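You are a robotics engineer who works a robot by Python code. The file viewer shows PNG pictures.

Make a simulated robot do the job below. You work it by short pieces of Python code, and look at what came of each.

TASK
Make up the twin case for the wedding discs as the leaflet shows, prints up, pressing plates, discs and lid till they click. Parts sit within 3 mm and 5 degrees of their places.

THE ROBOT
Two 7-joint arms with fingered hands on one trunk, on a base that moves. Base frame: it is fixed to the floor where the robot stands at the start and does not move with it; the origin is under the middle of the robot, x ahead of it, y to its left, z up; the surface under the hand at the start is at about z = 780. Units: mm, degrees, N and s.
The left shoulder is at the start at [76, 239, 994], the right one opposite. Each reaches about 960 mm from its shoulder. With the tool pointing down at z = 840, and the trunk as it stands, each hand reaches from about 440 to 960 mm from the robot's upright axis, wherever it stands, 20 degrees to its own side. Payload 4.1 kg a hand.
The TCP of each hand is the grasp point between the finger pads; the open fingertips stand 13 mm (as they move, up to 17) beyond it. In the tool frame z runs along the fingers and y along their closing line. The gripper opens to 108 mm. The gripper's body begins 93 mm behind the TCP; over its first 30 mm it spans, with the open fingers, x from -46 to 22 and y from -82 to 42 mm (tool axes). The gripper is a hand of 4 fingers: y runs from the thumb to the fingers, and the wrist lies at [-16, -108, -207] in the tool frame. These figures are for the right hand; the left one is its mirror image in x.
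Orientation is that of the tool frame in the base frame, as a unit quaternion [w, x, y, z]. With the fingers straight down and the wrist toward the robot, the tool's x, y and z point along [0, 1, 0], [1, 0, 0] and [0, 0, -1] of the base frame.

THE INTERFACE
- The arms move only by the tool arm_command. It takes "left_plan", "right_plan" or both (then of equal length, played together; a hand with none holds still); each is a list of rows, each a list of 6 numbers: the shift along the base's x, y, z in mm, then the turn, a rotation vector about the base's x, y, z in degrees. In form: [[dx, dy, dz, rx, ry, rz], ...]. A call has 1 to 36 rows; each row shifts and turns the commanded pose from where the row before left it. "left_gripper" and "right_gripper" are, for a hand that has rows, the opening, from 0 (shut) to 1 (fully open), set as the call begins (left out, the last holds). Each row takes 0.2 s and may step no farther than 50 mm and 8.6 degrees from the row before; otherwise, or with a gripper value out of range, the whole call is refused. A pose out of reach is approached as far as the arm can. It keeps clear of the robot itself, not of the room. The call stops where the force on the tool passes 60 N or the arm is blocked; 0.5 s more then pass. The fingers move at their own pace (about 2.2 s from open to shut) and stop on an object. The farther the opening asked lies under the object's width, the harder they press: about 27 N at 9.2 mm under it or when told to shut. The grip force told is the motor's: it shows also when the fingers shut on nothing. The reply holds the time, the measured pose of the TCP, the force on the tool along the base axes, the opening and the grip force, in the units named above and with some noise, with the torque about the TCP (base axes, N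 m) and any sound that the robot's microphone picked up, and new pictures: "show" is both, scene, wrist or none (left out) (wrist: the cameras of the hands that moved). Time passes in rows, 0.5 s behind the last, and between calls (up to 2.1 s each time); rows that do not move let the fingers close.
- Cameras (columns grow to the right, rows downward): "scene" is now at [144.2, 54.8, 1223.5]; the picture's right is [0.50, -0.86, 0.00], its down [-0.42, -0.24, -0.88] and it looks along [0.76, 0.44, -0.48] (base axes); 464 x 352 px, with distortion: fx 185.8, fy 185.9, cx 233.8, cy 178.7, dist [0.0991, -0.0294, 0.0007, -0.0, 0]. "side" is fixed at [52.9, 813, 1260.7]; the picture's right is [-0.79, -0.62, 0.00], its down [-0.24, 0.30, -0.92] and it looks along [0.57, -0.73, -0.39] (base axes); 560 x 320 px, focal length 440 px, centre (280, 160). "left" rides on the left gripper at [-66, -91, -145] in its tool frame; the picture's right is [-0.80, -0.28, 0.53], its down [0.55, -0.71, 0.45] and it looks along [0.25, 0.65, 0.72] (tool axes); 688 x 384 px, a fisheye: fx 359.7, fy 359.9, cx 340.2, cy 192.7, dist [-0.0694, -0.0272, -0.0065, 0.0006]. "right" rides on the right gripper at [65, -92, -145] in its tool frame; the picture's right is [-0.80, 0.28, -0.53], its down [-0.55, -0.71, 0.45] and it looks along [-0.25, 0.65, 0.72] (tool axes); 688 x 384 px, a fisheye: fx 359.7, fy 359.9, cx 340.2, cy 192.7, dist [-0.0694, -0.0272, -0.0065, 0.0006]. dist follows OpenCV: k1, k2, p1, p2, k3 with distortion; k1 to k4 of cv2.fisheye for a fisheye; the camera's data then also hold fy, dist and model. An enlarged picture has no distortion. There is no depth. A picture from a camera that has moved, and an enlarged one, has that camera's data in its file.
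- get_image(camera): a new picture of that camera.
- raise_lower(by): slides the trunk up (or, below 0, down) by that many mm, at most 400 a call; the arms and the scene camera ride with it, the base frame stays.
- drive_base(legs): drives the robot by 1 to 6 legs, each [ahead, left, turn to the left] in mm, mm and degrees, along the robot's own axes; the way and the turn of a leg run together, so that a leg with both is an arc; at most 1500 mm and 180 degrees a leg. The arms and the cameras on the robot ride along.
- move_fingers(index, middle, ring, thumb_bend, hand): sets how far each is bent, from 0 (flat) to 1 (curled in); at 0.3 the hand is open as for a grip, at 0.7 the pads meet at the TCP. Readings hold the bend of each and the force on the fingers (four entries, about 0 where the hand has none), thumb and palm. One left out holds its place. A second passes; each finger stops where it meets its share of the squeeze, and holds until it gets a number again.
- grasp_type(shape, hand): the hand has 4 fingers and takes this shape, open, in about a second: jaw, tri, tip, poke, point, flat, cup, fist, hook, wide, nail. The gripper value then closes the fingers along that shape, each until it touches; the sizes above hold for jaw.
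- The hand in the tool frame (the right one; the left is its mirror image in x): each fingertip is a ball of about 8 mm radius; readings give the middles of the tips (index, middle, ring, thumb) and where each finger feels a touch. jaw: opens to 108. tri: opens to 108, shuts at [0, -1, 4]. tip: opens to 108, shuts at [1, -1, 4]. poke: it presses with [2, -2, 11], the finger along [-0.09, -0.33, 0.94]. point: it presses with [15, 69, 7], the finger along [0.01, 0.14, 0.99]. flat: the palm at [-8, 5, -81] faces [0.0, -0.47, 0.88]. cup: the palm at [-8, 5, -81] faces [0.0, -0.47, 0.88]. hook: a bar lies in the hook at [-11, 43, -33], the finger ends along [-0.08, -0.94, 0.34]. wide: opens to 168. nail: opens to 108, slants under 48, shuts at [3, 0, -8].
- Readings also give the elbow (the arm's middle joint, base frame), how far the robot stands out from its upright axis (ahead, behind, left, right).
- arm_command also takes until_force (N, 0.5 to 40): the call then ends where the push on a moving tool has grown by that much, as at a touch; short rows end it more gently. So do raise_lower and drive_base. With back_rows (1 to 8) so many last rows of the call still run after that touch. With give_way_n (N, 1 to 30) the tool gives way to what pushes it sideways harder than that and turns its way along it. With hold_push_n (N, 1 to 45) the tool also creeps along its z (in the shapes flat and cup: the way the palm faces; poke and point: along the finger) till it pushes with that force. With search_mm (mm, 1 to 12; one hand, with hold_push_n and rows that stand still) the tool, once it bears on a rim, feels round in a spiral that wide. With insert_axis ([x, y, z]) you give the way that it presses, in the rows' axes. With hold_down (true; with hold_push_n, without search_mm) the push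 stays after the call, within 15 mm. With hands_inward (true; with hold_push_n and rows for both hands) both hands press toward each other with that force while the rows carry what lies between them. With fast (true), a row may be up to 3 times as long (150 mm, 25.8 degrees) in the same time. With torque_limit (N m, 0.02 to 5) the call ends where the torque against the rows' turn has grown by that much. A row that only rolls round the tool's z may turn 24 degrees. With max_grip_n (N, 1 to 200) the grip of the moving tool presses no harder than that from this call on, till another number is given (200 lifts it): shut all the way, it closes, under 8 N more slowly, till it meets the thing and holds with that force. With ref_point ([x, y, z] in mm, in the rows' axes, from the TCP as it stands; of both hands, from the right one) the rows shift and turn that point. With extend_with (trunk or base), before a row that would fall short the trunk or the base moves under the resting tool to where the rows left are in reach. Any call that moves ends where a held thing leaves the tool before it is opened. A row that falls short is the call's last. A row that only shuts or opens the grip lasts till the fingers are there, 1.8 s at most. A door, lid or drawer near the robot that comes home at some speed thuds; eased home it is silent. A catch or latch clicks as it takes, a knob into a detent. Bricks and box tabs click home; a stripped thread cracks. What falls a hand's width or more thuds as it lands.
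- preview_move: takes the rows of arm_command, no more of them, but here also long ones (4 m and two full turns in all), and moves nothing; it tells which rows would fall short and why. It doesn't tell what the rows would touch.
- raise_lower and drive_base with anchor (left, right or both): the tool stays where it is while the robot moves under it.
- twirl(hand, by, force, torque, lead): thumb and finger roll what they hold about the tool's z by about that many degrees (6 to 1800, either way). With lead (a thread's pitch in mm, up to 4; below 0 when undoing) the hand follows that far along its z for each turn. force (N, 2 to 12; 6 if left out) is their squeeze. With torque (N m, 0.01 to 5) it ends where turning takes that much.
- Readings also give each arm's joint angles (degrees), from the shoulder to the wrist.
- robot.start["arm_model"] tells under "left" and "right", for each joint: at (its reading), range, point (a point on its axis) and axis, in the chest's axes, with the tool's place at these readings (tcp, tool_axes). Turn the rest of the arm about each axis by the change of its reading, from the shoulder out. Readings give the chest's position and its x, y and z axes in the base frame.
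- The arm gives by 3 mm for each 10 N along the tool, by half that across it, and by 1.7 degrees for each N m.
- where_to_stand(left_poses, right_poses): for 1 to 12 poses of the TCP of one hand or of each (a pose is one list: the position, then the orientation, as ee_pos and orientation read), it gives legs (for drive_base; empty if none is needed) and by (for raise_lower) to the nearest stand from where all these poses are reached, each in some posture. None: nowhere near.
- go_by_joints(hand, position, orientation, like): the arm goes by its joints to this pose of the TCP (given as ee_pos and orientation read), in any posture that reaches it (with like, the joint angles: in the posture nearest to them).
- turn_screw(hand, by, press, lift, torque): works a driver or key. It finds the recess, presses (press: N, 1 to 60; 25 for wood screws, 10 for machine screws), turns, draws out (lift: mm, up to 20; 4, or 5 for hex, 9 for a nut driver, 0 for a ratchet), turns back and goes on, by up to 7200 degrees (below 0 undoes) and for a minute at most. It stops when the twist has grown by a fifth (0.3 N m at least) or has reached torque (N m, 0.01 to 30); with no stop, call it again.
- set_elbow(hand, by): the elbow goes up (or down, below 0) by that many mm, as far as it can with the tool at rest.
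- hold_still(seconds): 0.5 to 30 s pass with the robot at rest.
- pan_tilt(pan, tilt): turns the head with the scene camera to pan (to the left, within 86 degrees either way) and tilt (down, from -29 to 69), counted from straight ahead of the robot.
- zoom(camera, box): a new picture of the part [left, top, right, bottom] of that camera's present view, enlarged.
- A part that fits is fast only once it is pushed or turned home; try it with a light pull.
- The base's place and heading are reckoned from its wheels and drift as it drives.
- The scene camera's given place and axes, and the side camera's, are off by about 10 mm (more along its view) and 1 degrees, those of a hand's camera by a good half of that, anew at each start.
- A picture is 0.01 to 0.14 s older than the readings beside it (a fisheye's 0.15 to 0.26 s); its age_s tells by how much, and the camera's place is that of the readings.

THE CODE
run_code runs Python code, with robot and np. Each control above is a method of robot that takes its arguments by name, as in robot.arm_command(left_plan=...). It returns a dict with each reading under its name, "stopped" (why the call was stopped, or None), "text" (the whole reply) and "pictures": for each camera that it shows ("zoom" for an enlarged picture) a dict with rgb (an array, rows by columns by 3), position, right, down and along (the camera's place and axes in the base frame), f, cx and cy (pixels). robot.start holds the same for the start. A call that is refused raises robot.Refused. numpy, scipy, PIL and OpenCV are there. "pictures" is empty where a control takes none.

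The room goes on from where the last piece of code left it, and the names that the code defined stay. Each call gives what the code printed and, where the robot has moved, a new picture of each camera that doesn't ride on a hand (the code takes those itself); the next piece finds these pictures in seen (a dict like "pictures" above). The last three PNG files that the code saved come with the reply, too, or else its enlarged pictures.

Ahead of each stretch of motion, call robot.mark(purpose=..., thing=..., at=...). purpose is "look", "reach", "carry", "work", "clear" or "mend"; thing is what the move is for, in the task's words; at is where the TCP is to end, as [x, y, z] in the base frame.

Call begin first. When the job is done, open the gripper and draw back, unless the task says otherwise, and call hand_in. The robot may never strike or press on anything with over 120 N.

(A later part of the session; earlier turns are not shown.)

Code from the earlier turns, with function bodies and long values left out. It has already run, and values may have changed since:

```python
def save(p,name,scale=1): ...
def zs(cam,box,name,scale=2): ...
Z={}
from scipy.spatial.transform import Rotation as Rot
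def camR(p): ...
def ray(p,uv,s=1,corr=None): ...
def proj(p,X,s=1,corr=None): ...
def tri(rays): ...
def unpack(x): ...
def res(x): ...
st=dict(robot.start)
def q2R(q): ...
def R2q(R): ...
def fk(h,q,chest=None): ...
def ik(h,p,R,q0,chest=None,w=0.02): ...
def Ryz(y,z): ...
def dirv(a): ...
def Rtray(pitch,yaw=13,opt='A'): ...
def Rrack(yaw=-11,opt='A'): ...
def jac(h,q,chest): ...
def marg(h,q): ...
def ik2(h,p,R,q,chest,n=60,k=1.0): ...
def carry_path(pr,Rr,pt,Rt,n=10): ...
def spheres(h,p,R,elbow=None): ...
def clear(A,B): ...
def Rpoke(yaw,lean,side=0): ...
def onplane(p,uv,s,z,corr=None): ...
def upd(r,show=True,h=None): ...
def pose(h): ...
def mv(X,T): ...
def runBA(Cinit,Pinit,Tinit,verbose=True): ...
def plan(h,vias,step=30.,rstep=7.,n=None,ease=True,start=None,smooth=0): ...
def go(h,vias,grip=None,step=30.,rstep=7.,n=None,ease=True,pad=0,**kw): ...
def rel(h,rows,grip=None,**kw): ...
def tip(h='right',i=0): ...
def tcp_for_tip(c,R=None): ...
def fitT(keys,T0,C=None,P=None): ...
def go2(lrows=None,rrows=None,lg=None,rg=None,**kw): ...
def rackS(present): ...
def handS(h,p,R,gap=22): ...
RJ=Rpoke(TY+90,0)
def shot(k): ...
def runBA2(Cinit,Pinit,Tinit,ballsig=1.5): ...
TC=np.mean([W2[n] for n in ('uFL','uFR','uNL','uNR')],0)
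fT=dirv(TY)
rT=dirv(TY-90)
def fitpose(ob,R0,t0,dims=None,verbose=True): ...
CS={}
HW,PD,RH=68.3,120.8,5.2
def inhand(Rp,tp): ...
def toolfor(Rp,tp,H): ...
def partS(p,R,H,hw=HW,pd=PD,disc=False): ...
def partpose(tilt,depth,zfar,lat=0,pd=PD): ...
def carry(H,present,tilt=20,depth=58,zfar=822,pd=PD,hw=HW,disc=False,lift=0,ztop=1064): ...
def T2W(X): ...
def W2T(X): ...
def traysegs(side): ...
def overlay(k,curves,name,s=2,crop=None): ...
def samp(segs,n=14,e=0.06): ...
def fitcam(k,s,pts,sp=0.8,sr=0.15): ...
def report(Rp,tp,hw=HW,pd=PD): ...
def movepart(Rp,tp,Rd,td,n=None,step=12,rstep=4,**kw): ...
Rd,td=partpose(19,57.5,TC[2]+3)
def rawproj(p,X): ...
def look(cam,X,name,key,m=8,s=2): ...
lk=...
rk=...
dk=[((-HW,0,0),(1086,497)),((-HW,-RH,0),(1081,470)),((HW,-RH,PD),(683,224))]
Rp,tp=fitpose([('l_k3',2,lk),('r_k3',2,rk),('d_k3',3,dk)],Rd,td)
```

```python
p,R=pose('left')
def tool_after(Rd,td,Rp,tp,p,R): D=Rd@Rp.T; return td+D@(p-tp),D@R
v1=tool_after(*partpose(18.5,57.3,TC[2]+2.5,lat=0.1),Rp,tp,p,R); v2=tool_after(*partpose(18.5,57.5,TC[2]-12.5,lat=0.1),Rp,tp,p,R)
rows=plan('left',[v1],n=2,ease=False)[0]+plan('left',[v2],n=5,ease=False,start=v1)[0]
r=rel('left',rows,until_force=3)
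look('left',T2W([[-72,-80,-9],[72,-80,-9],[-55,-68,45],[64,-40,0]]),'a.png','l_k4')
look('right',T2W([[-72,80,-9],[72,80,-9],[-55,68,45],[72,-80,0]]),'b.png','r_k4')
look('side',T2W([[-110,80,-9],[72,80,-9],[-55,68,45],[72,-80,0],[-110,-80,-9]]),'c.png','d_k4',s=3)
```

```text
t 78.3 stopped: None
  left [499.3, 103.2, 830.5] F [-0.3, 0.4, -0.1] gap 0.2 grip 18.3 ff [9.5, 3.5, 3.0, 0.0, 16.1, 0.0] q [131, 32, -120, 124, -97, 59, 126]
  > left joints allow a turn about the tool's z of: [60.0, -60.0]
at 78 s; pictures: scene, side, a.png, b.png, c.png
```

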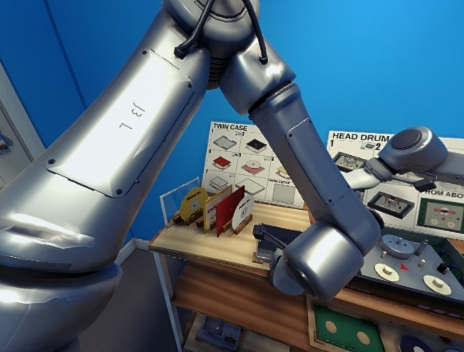

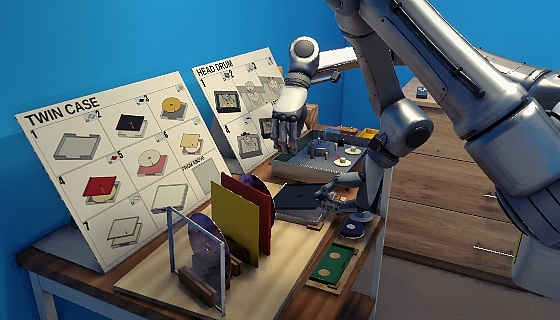

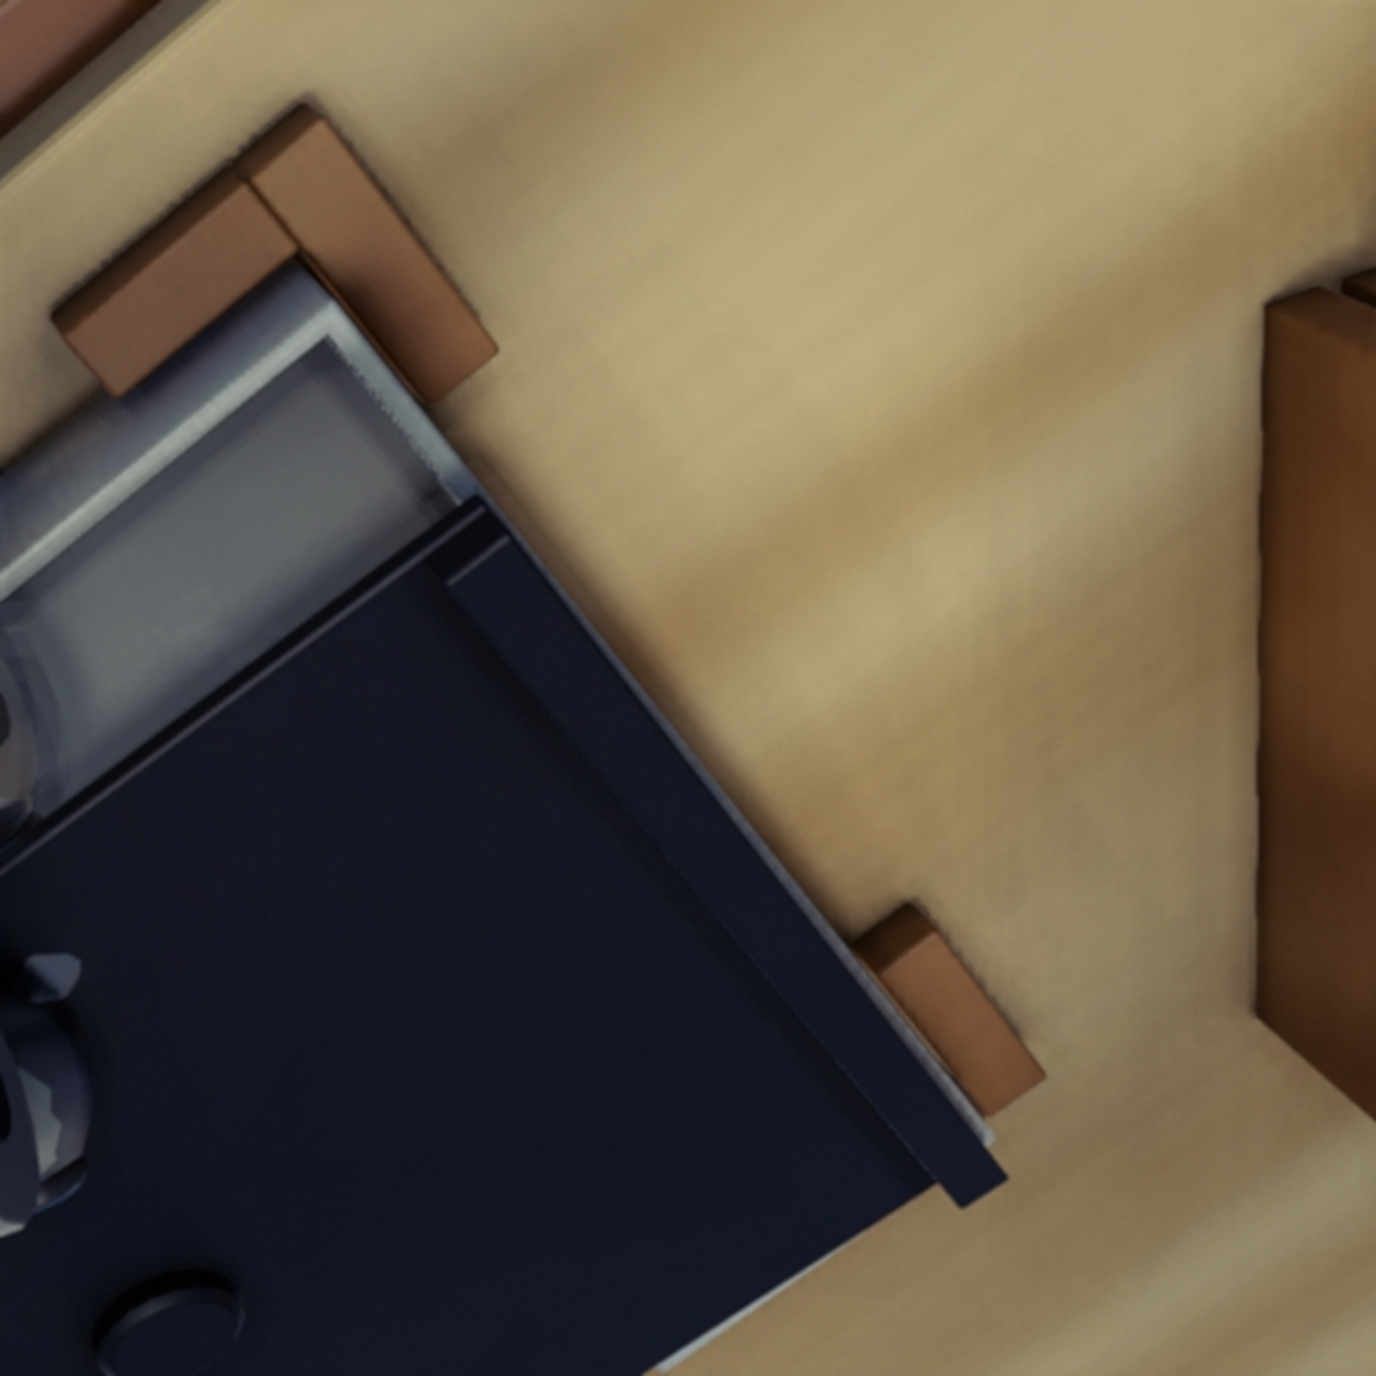

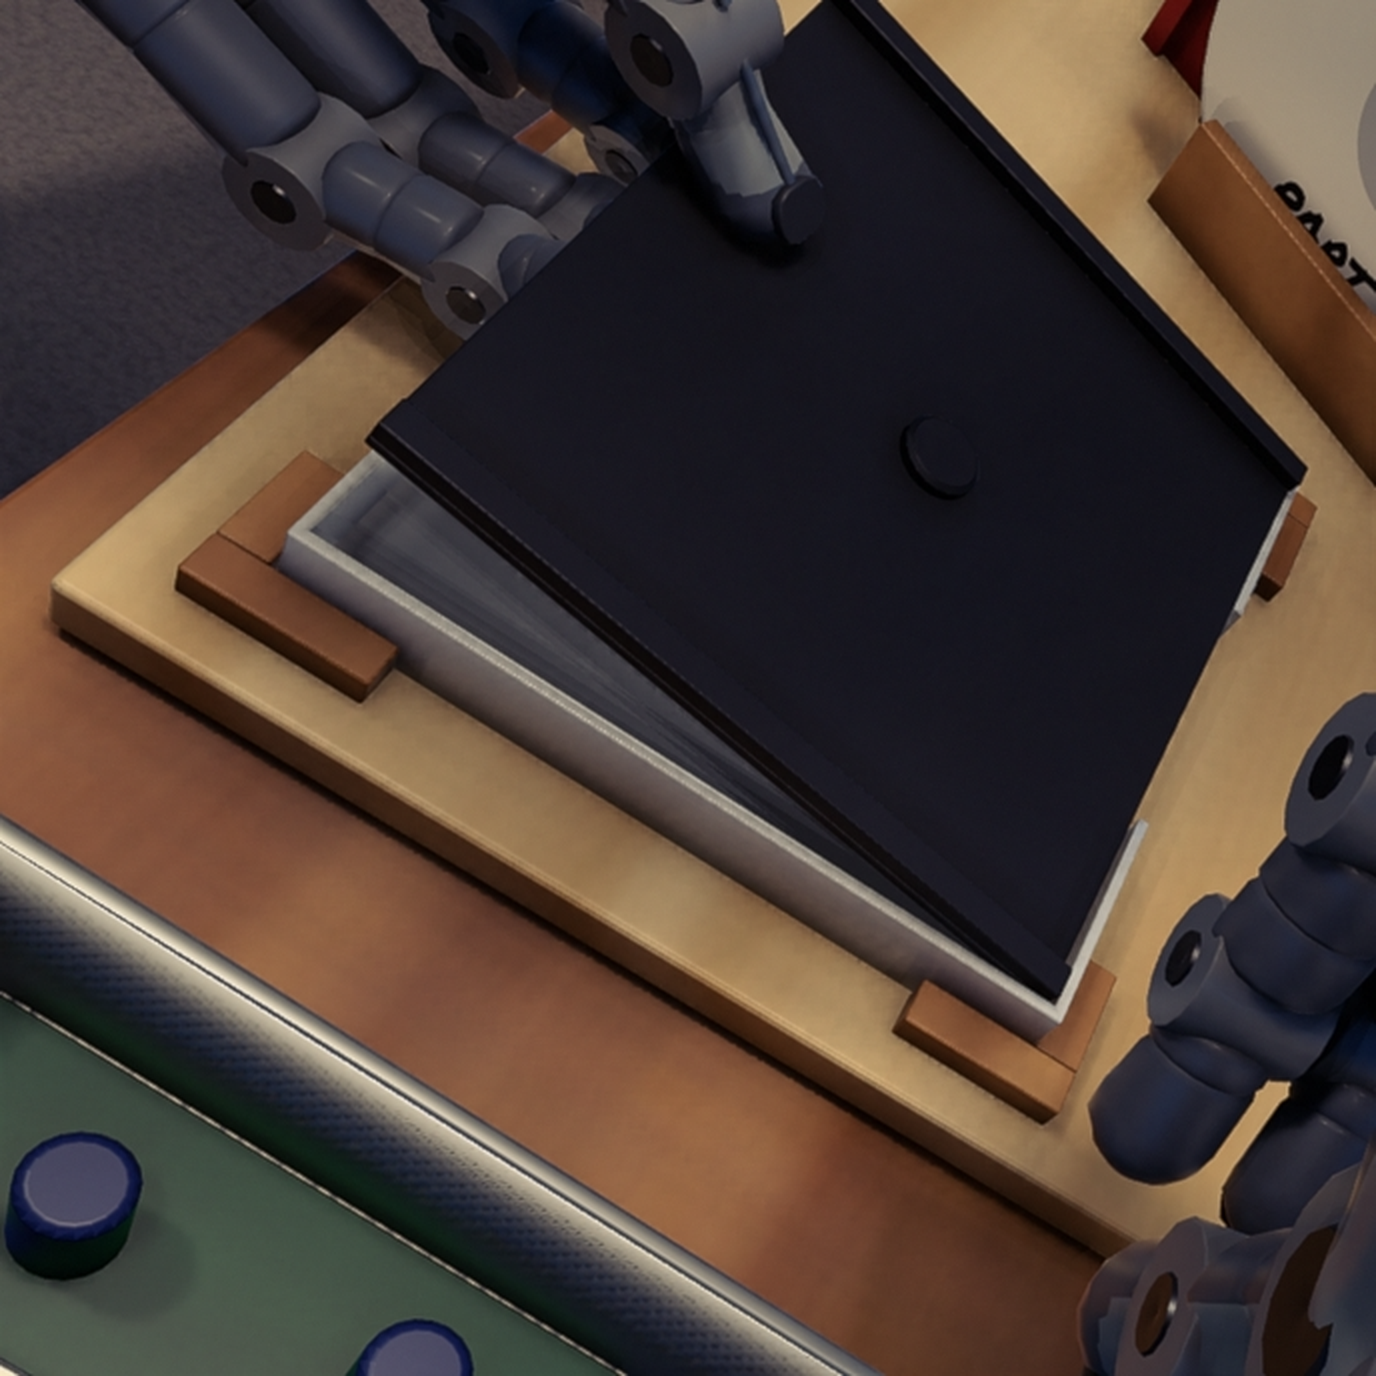

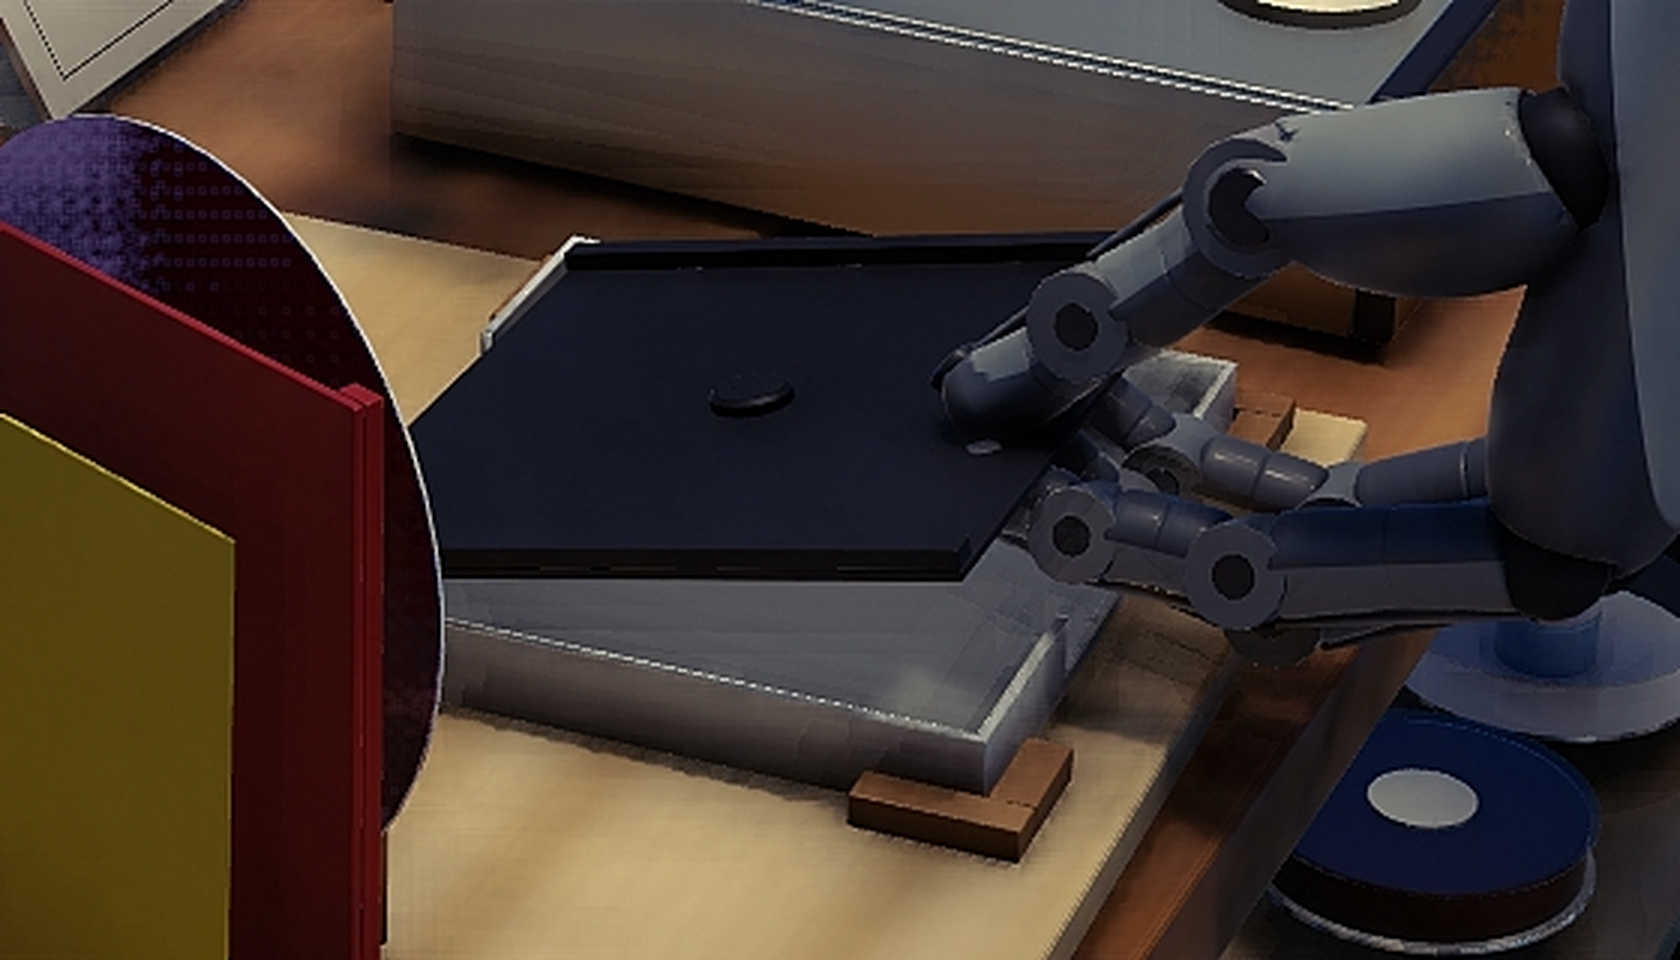

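```python
fitcam('l_k4',2,dict(kNL=(324,117),kFL=(1047,1076)),sp=1.2)
fitcam('r_k4',2,dict(kNR=(177,571),kFR=(1056,1107),kFL=(1316,508),bNR=(51,580)))
CS['r_k4']=CS['r_k3']; CS['d_k4']=CS['d_k3']
lk=[((-HW,0,0),(478,493)),((-HW,-RH,0),(511,537)),((-HW+5,-RH,0),(447,585)),((-HW,-RH,PD),(1008,1179)),((-HW+5,-RH,PD),(962,1208))]
rk=[((HW,-RH,0),(383,421)),((HW,0,0),(365,440)),((HW,-RH,PD),(1059,995)),((-HW,-RH,PD),(1307,468))]
dk=[((-HW,0,0),(962,580)),((-HW,-RH,0),(959,551)),((HW,-RH,PD),(574,249))]
Rp,tp=fitpose([('l_k4',2,lk),('r_k4',2,rk),('d_k4',3,dk)],Rp,tp); report(Rp,tp)
for k,s,u in [('l_k4',2,(337,302)),('l_k4',2,(328,336)),('l_k4',2,(996,1138)),('r_k4',2,(288,533)),('r_k4',2,(1061,1023)),('r_k4',2,(1056,1003)),('r_k4',2,(309,531))]: print(k,u,W2T(onplane(Z[k],u,s,TC[2],CS[k])))
for X,u in lk: z=(Rp@np.array(X)+tp)[2]; print(X,W2T(onplane(Z['l_k4'],u,2,z,CS['l_k4'])))
look('left',T2W([[45,-78,-9],[72,-80,-9],[64,-55,8]]),'a.png','l_c')
look('right',T2W([[40,72,-5],[66,74,-5],[64,55,5]]),'b.png','r_c')
look('right',T2W([[40,-72,10],[66,-74,-5],[64,-45,5]]),'c.png','r_c2')
```

```text
l_k4 cam [1.4, -1.37, 0.41, 0.1, 0.05, -0.08] res [[0, 0], [0, 0]]
r_k4 cam [0.04, -0.84, -0.86, 0.11, -0.11, 0.13] res [[0, -3], [0, 2], [-1, 0], [-1, 2]]
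res [-2, 2, 1, 0, 6, -3, -1, 0, 3, -1, -4, 0, -1, 0, 4, 1, -1, 0, 1, 0, 0, -1, 1, -4]
   nearL [-57.1 -68.8  26.5]   nearR [-57.4  67.7  22.6]   farL [ 60.9 -69.2   0.5]   farR [60.5 67.3 -3.4]
l_k4 (337, 302) [-62.3 -71.    0. ]
l_k4 (328, 336) [-60.4 -68.8   0. ]
l_k4 (996, 1138) [ 63.2 -71.1   0. ]
r_k4 (288, 533) [-62.5  70.4   0. ]
r_k4 (1061, 1023) [63.6 70.6  0. ]
r_k4 (1056, 1003) [61.6 68.   0. ]
r_k4 (309, 531) [-60.8  68.2   0. ]
(-68.3, 0, 0) [-57.2 -69.   26.5]
(-68.3, -5.2, 0) [-56.  -68.6  31.6]
(-63.3, -5.2, 0) [-56.  -63.2  31.5]
(-68.3, -5.2, 120.8) [ 62.1 -69.2   5.6]
(-63.3, -5.2, 120.8) [ 61.9 -63.8   5.4]
at 78 s; pictures: a.png, b.png, c.png
```

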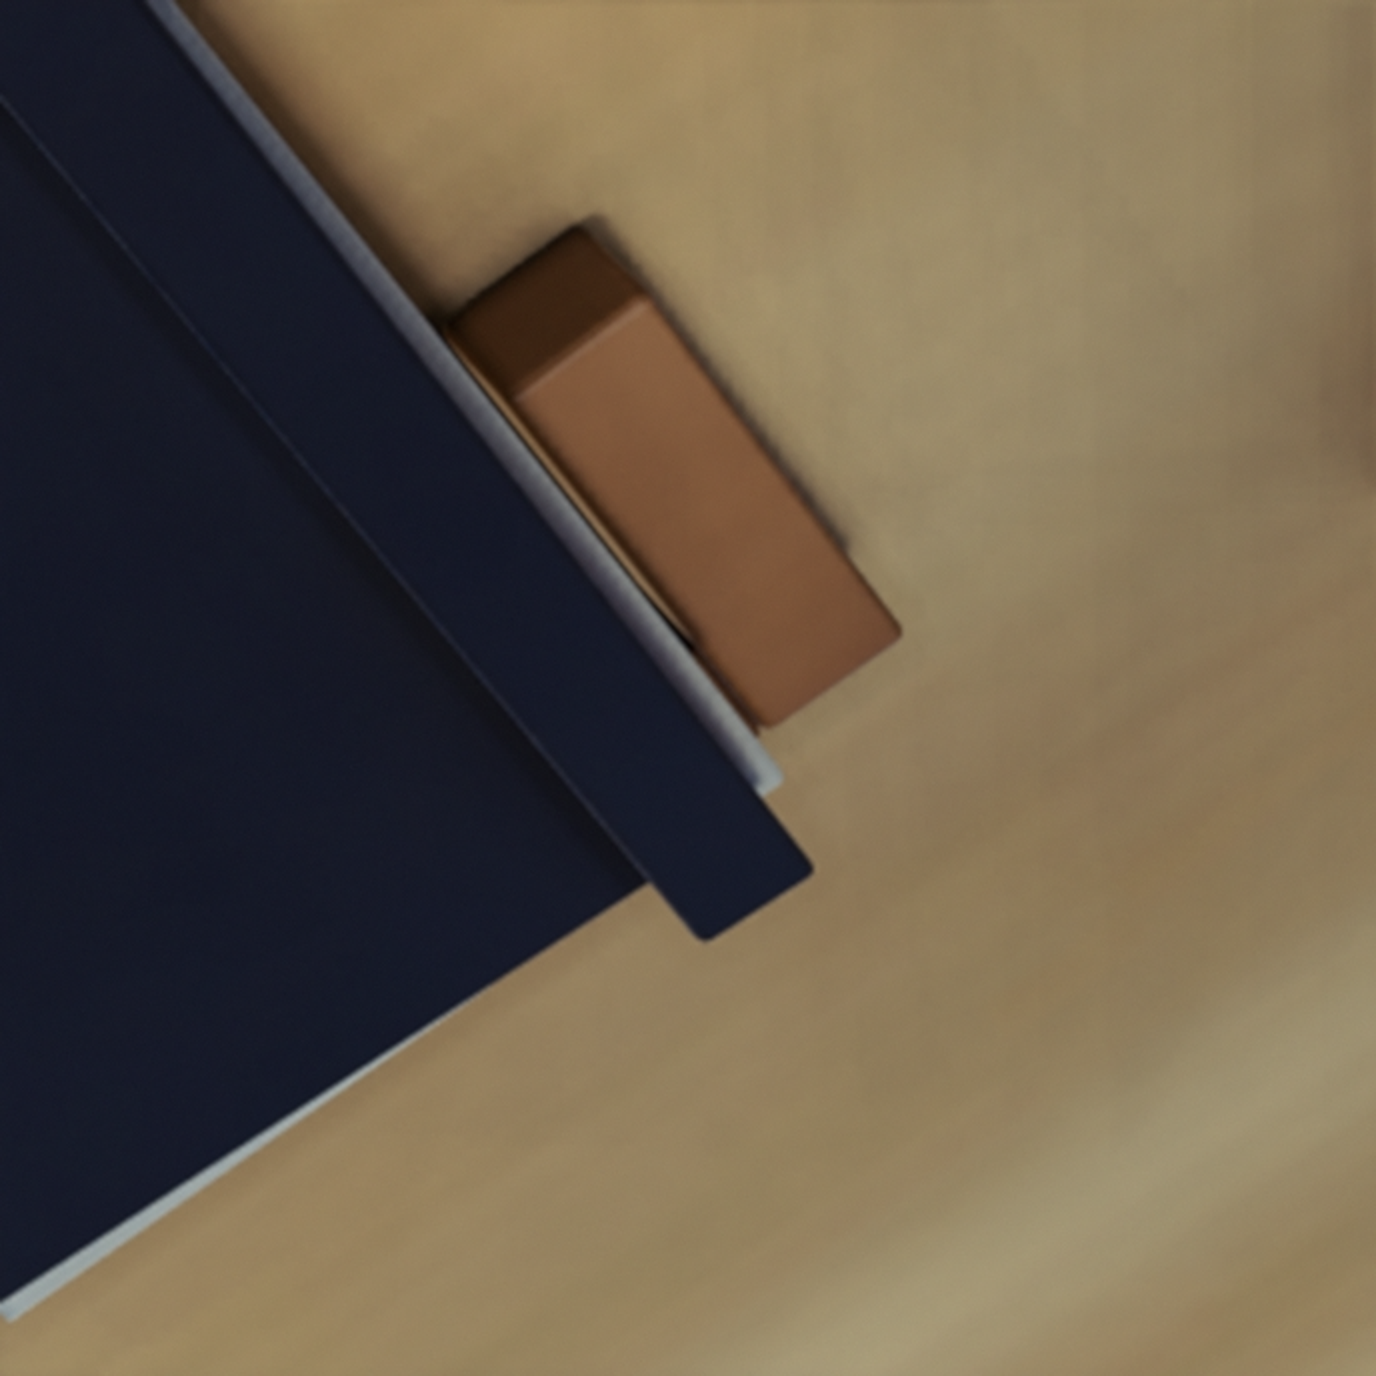

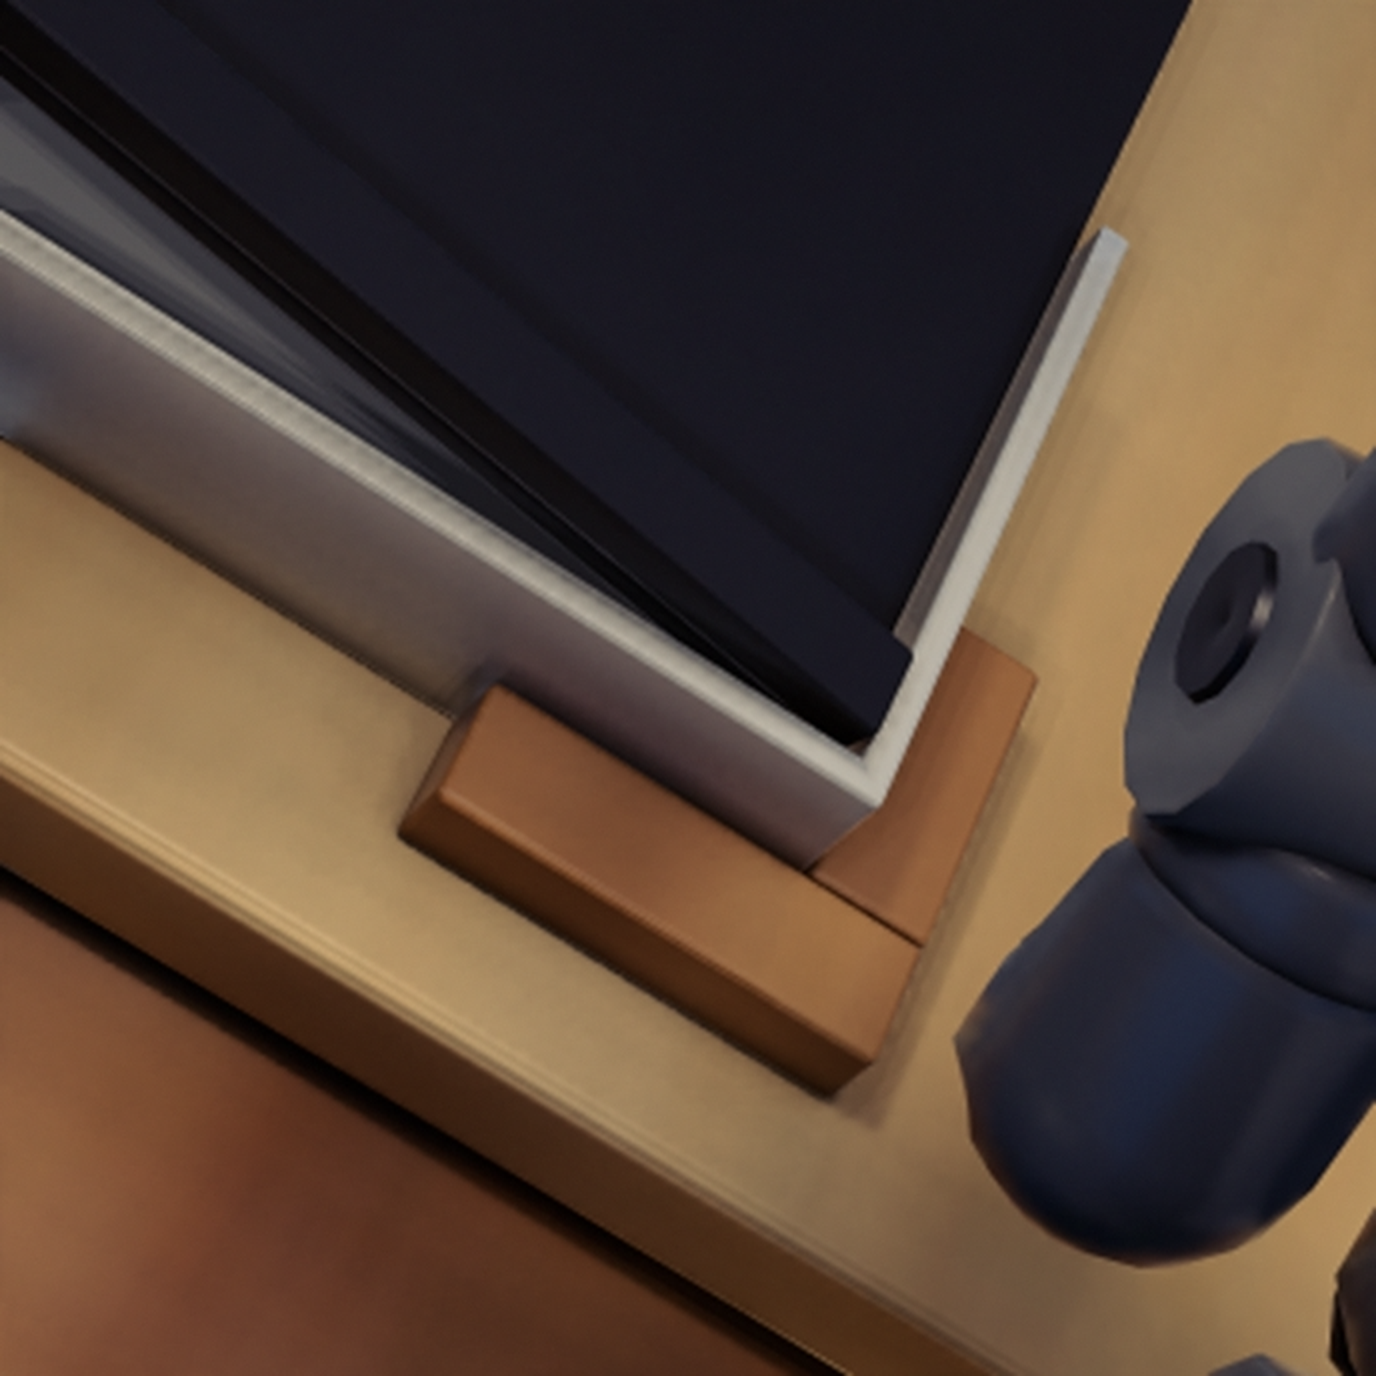

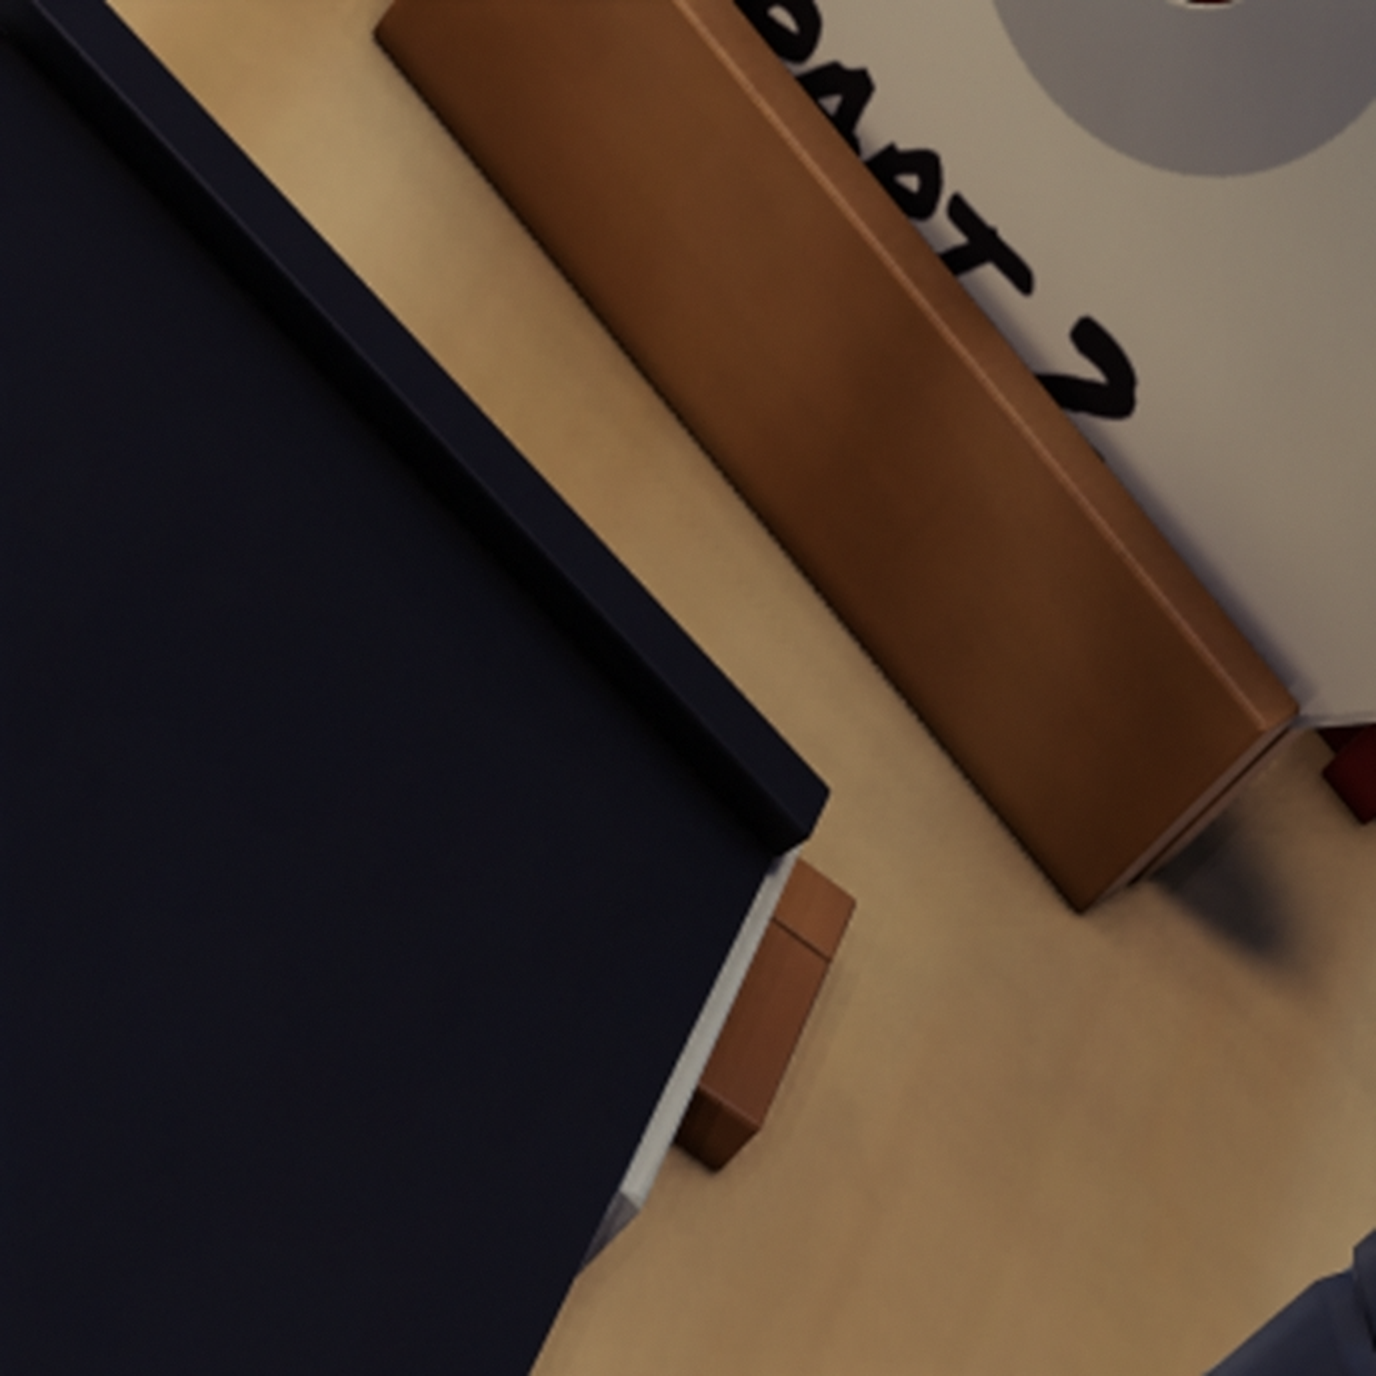

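```python
def pitchrow(a): return -np.radians(a)*rT*180/np.pi   # rotation vector (deg) that tips the fingers down by a
print(Rot.from_rotvec(np.radians(pitchrow(10))).apply(fT))
r=rel('left',[list(-fT*1.5+rT*0.7)+list(pitchrow(0.5)),list(-fT*1.5+rT*0.7)+list(pitchrow(1.5)),list(rT*0.2)+list(pitchrow(2)),[0]*6])
look('left',T2W([[-72,-80,-9],[72,-80,-9],[-55,-68,45],[64,-40,0]]),'a.png','l_k5')
look('right',T2W([[-72,80,-9],[72,80,-9],[-55,68,45],[72,-80,0]]),'b.png','r_k5')
```

```text
[ 0.9  0.3 -0.2]
t 79.6 stopped: None
  left [496.7, 101.8, 829.2] F [0.3, 0.5, -0.7] gap 0.2 grip 18.0 ff [9.8, 3.2, 2.2, 0.0, 15.3, 0.1] q [130, 34, -119, 123, -93, 58, 121]
  > left joints allow a turn about the tool's z of: [60.0, -60.0]
at 80 s; pictures: scene, side, a.png, b.png
```

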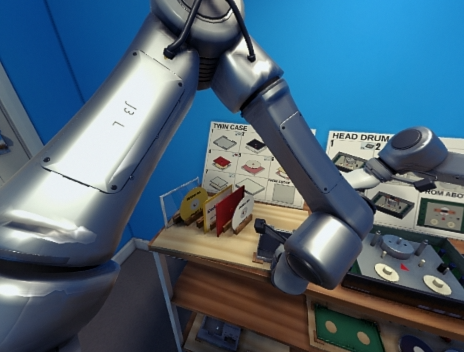

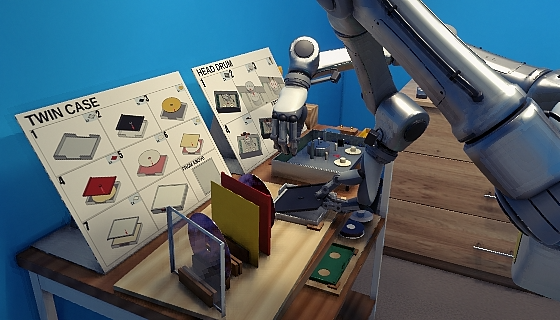

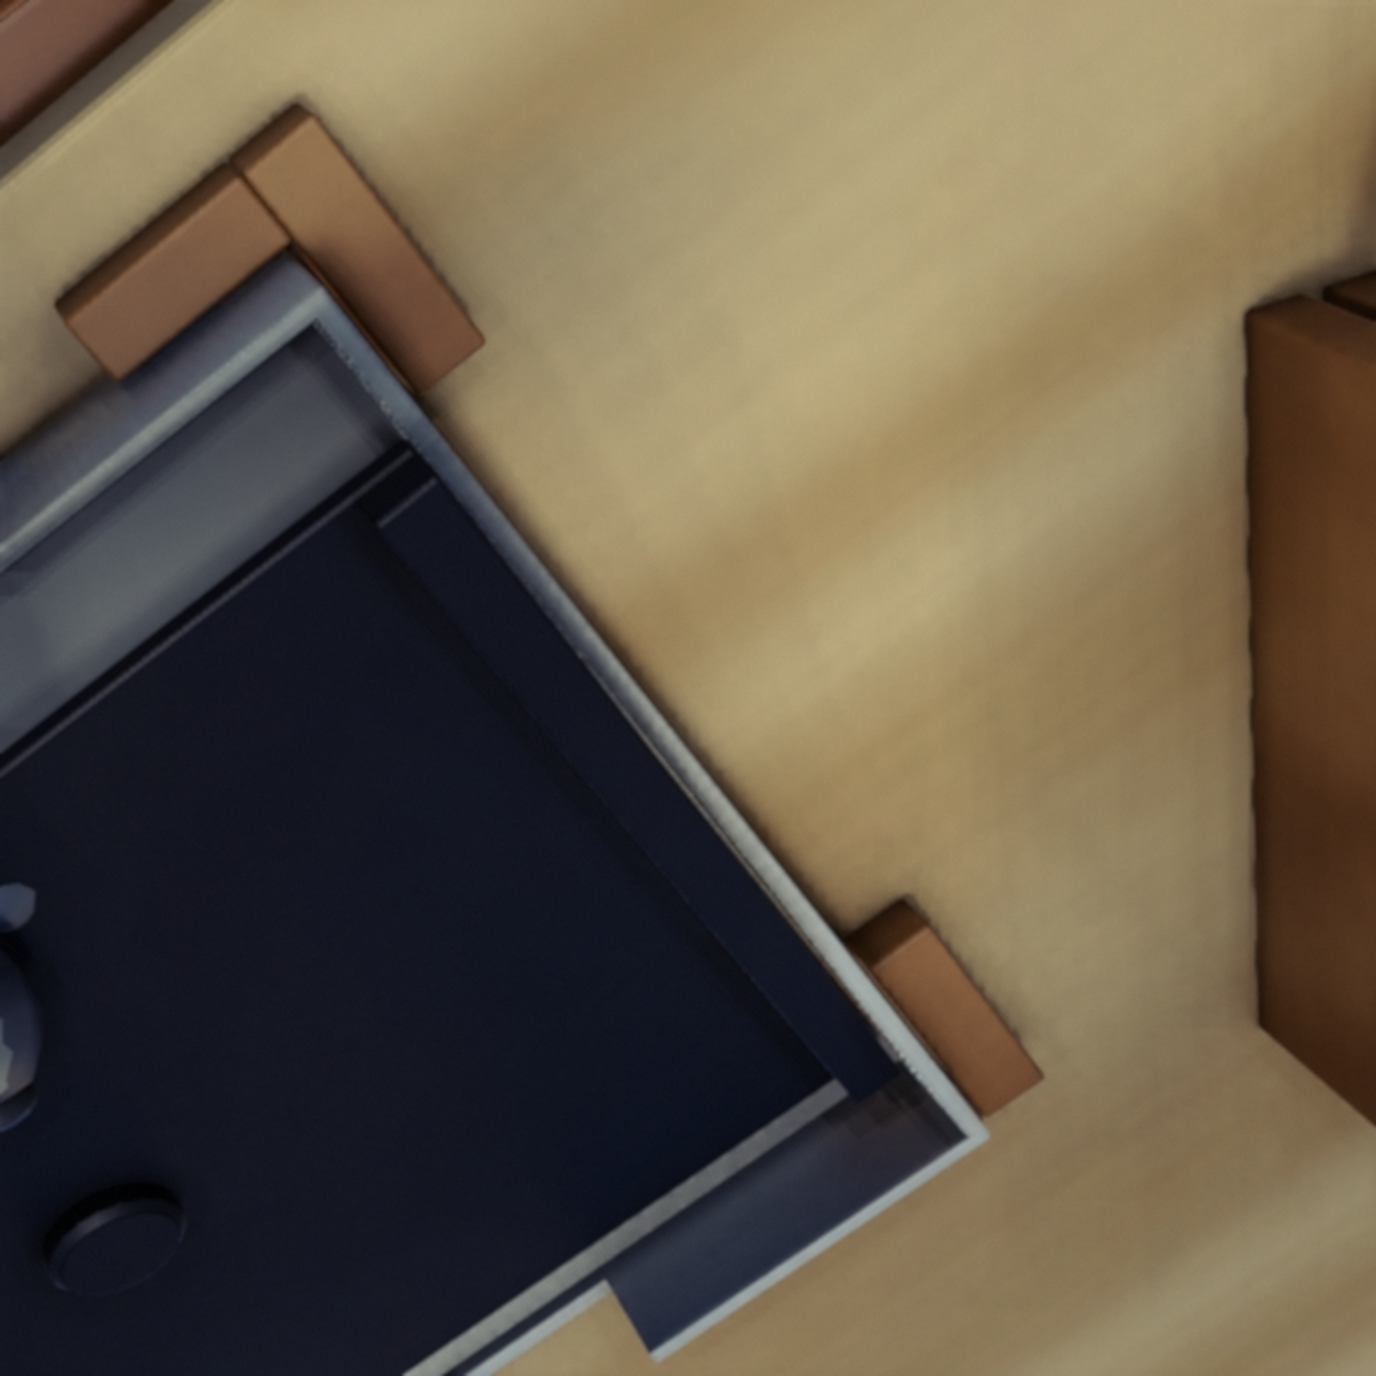

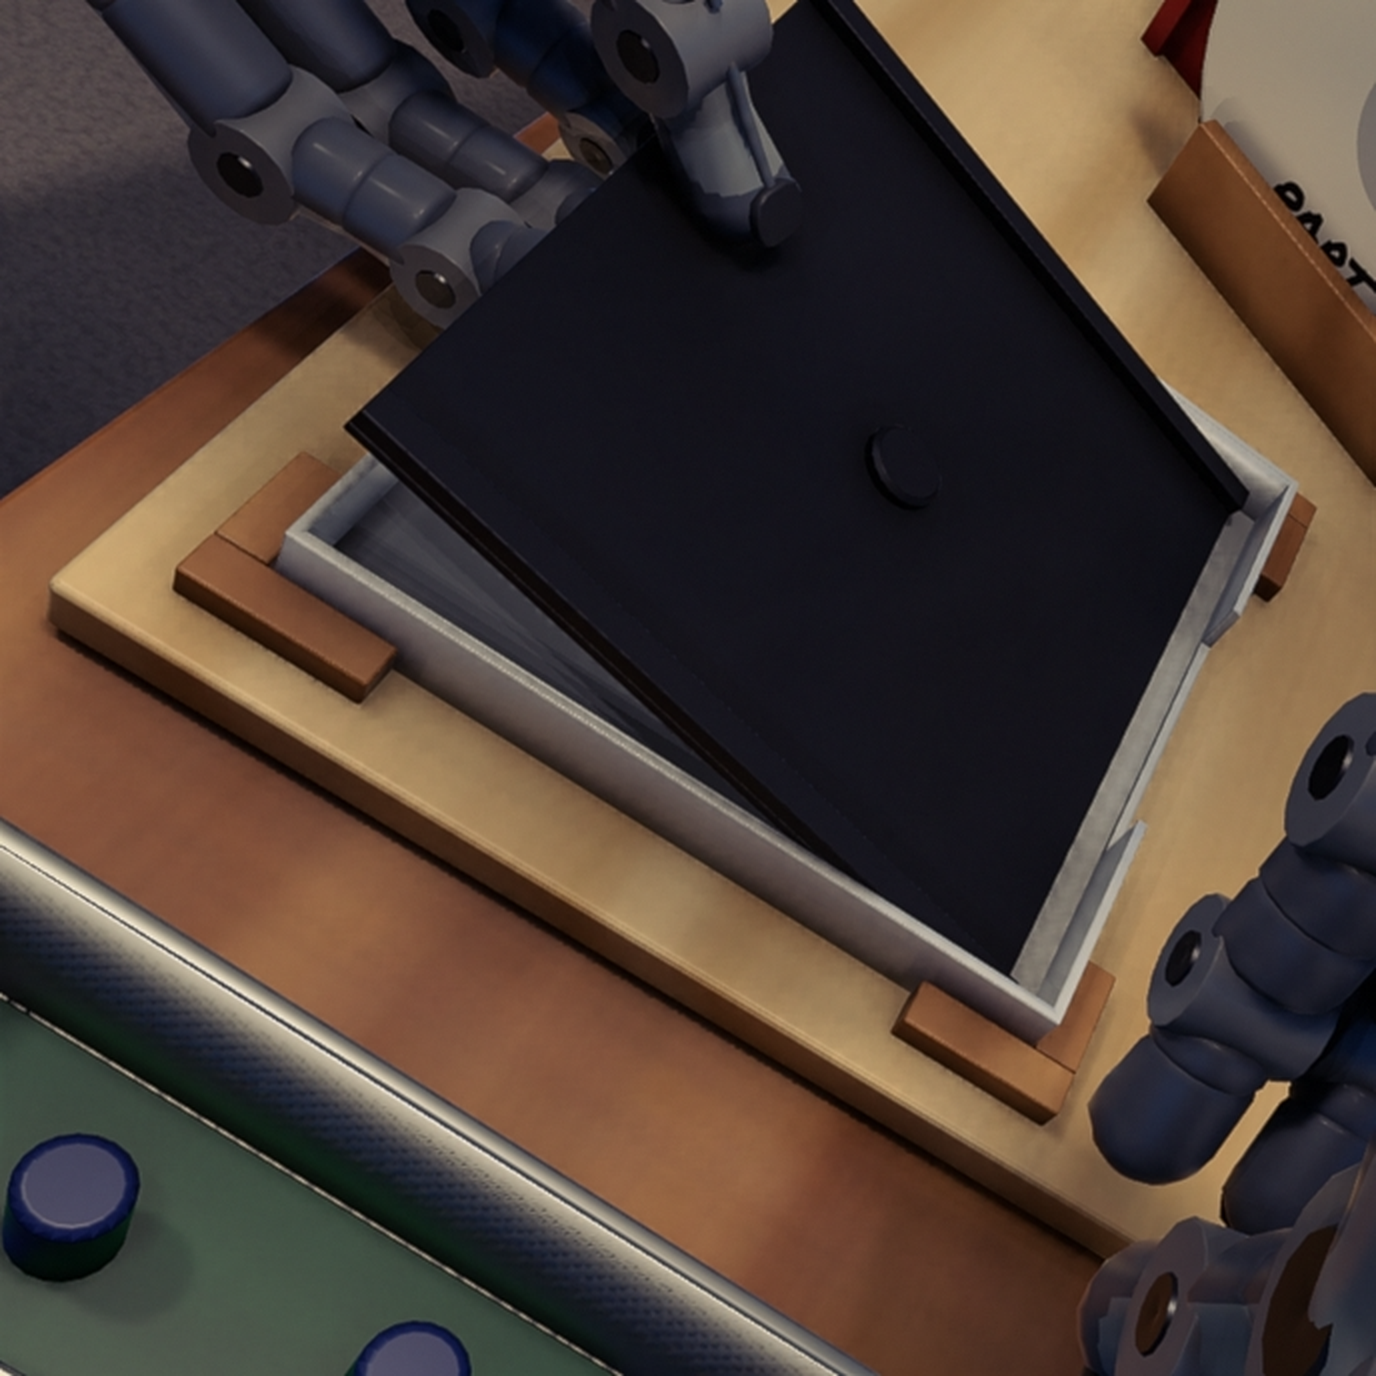

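```python
fitcam('l_k5',2,dict(kNL=(316,117),kFL=(1044,1077)),sp=1.2)
fitcam('r_k5',2,dict(kNR=(175,571),kFR=(1055,1107),kFL=(1315,508),bNR=(49,580)))
lk=[((-HW,0,0),(403,438)),((-HW,-RH,0),(435,480)),((-HW+5,-RH,0),(379,526)),((-HW,-RH,PD),(899,1072)),((-HW+5,-RH,PD),(858,1100))]
rk=[((HW,-RH,0),(363,407)),((HW,0,0),(344,427)),((-HW,-RH,PD),(1249,492))]
Rp,tp=fitpose([('l_k5',2,lk),('r_k5',2,rk)],Rp,tp); report(Rp,tp)
p,R=pose('left'); print('tool pitch',np.degrees(np.arcsin(-R[2,2])),'inhand',inhand(Rp,tp)[1],np.degrees(Rot.from_matrix(inhand(Rp,tp)[0]).as_rotvec()))
def fingerlow(p,R,dy=0):
    return [W2T(p+R@np.array(x)).round(1).tolist() for x in ((28,18+dy,-10),(28,33+dy*.6,-36),(10,20+dy,-8),(10,38+dy*.6,-33))]
print(fingerlow(p,R,6))
```

```text
l_k5 cam [0.97, -1.78, 0.22, 0.09, 0.05, -0.08] res [[0, 0], [0, 0]]
r_k5 cam [0.12, -0.85, -0.79, 0.12, -0.08, 0.13] res [[0, -3], [0, 2], [-1, 0], [-1, 2]]
res [-3, 3, 0, 0, 2, -2, 0, 1, 2, 0, 0, 1, 0, -1, -3, 1]
   nearL [-60.4 -66.9  24.9]   nearR [-59.1  69.7  25.2]   farL [ 54.6 -67.9 -11.9]   farR [ 55.9  68.7 -11.5]
tool pitch 24.998639249686345 inhand [ 9.9  1.1 -8.1] [ 7.3 -0.3 -6.4]
[[-71.8, 17.0, 3.4], [-100.6, 15.9, 3.1], [-70.1, -1.1, 2.6], [-99.4, -2.5, -0.9]]
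at 80 s; pictures: none, as the robot has not moved
```

```python
def pin_tcp(depth,lat,zsurf):
    """TCP of the right hand whose index tip rests on a surface point (tray frame)"""
    c=T2W([depth+2,lat,zsurf+8]); return c-RJ@np.array(st['right_fingertips'][0])
pp=pin_tcp(38,-6,-13+2.1+6.3)
rrows,poses=plan('right',[(pp+[8,-35,38],RJ),(pp+[0,0,7],RJ)],step=22); print(len(rrows),pp)
p,R=pose('left'); print(min(clear(handS('right',a,b,5),handS('left',p,R,0)) for a,b in poses))
lrows=[list(fT*0.9-rT*0.25+[0,0,-1])+list(pitchrow(0.3))]*4
robot.mark(purpose='carry',thing='black plate',at=(p+fT*3.6+[0,0,-4]).round(1).tolist())
r=go2(lrows,rrows)
robot.mark(purpose='work',thing='black plate',at=pp.round(1).tolist())
r=rel('right',[[0,0,0]]*3,hold_push_n=3,hold_down=True)
print(W2T(tip('right',0)))
look('left',T2W([[-72,-80,-9],[72,-80,-9],[-55,-68,45],[64,30,0]]),'a.png','l_k6')
look('side',T2W([[-110,80,-9],[72,80,-9],[-55,68,45],[72,-80,0],[-110,-80,-9]]),'c.png','d_k6',s=3)
```

```text
8 [596.9 117.8 813.7]
67.47027405850875
t 81.7 stopped: None
  left [499.4, 104.6, 826.2] F [-0.3, 1.0, 0.0] gap 0.2 grip 18.1 ff [9.4, 2.9, 2.1, 0.0, 14.2, 0.0] q [129, 35, -119, 122, -92, 57, 118]
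  right [597.9, 116.0, 820.0] F [-0.2, 0.6, -0.3] gap 4.8 grip 0.1 ff [0.1, 0.0, 0.1, 0.0, 0.1, 0.0] q [98, 30, -98, 70, -35, 53, 112]
  > left joints allow a turn about the tool's z of: [70.0, -70.0]
  > right joints allow a turn about the tool's z of: [70.0, -70.0]
t 82.8 stopped: None
  right [598.4, 116.6, 816.4] F [-0.6, 0.0, 0.3] gap 4.8 grip 0.1 ff [0.0, 0.0, 0.0, 0.1, 0.1, 0.0] q [98, 30, -98, 70, -36, 53, 112]
  > right joints allow a turn about the tool's z of: [70.0, -70.0]
[41.1 -4.4  6.1]
at 83 s; pictures: scene, side, a.png, c.png
```

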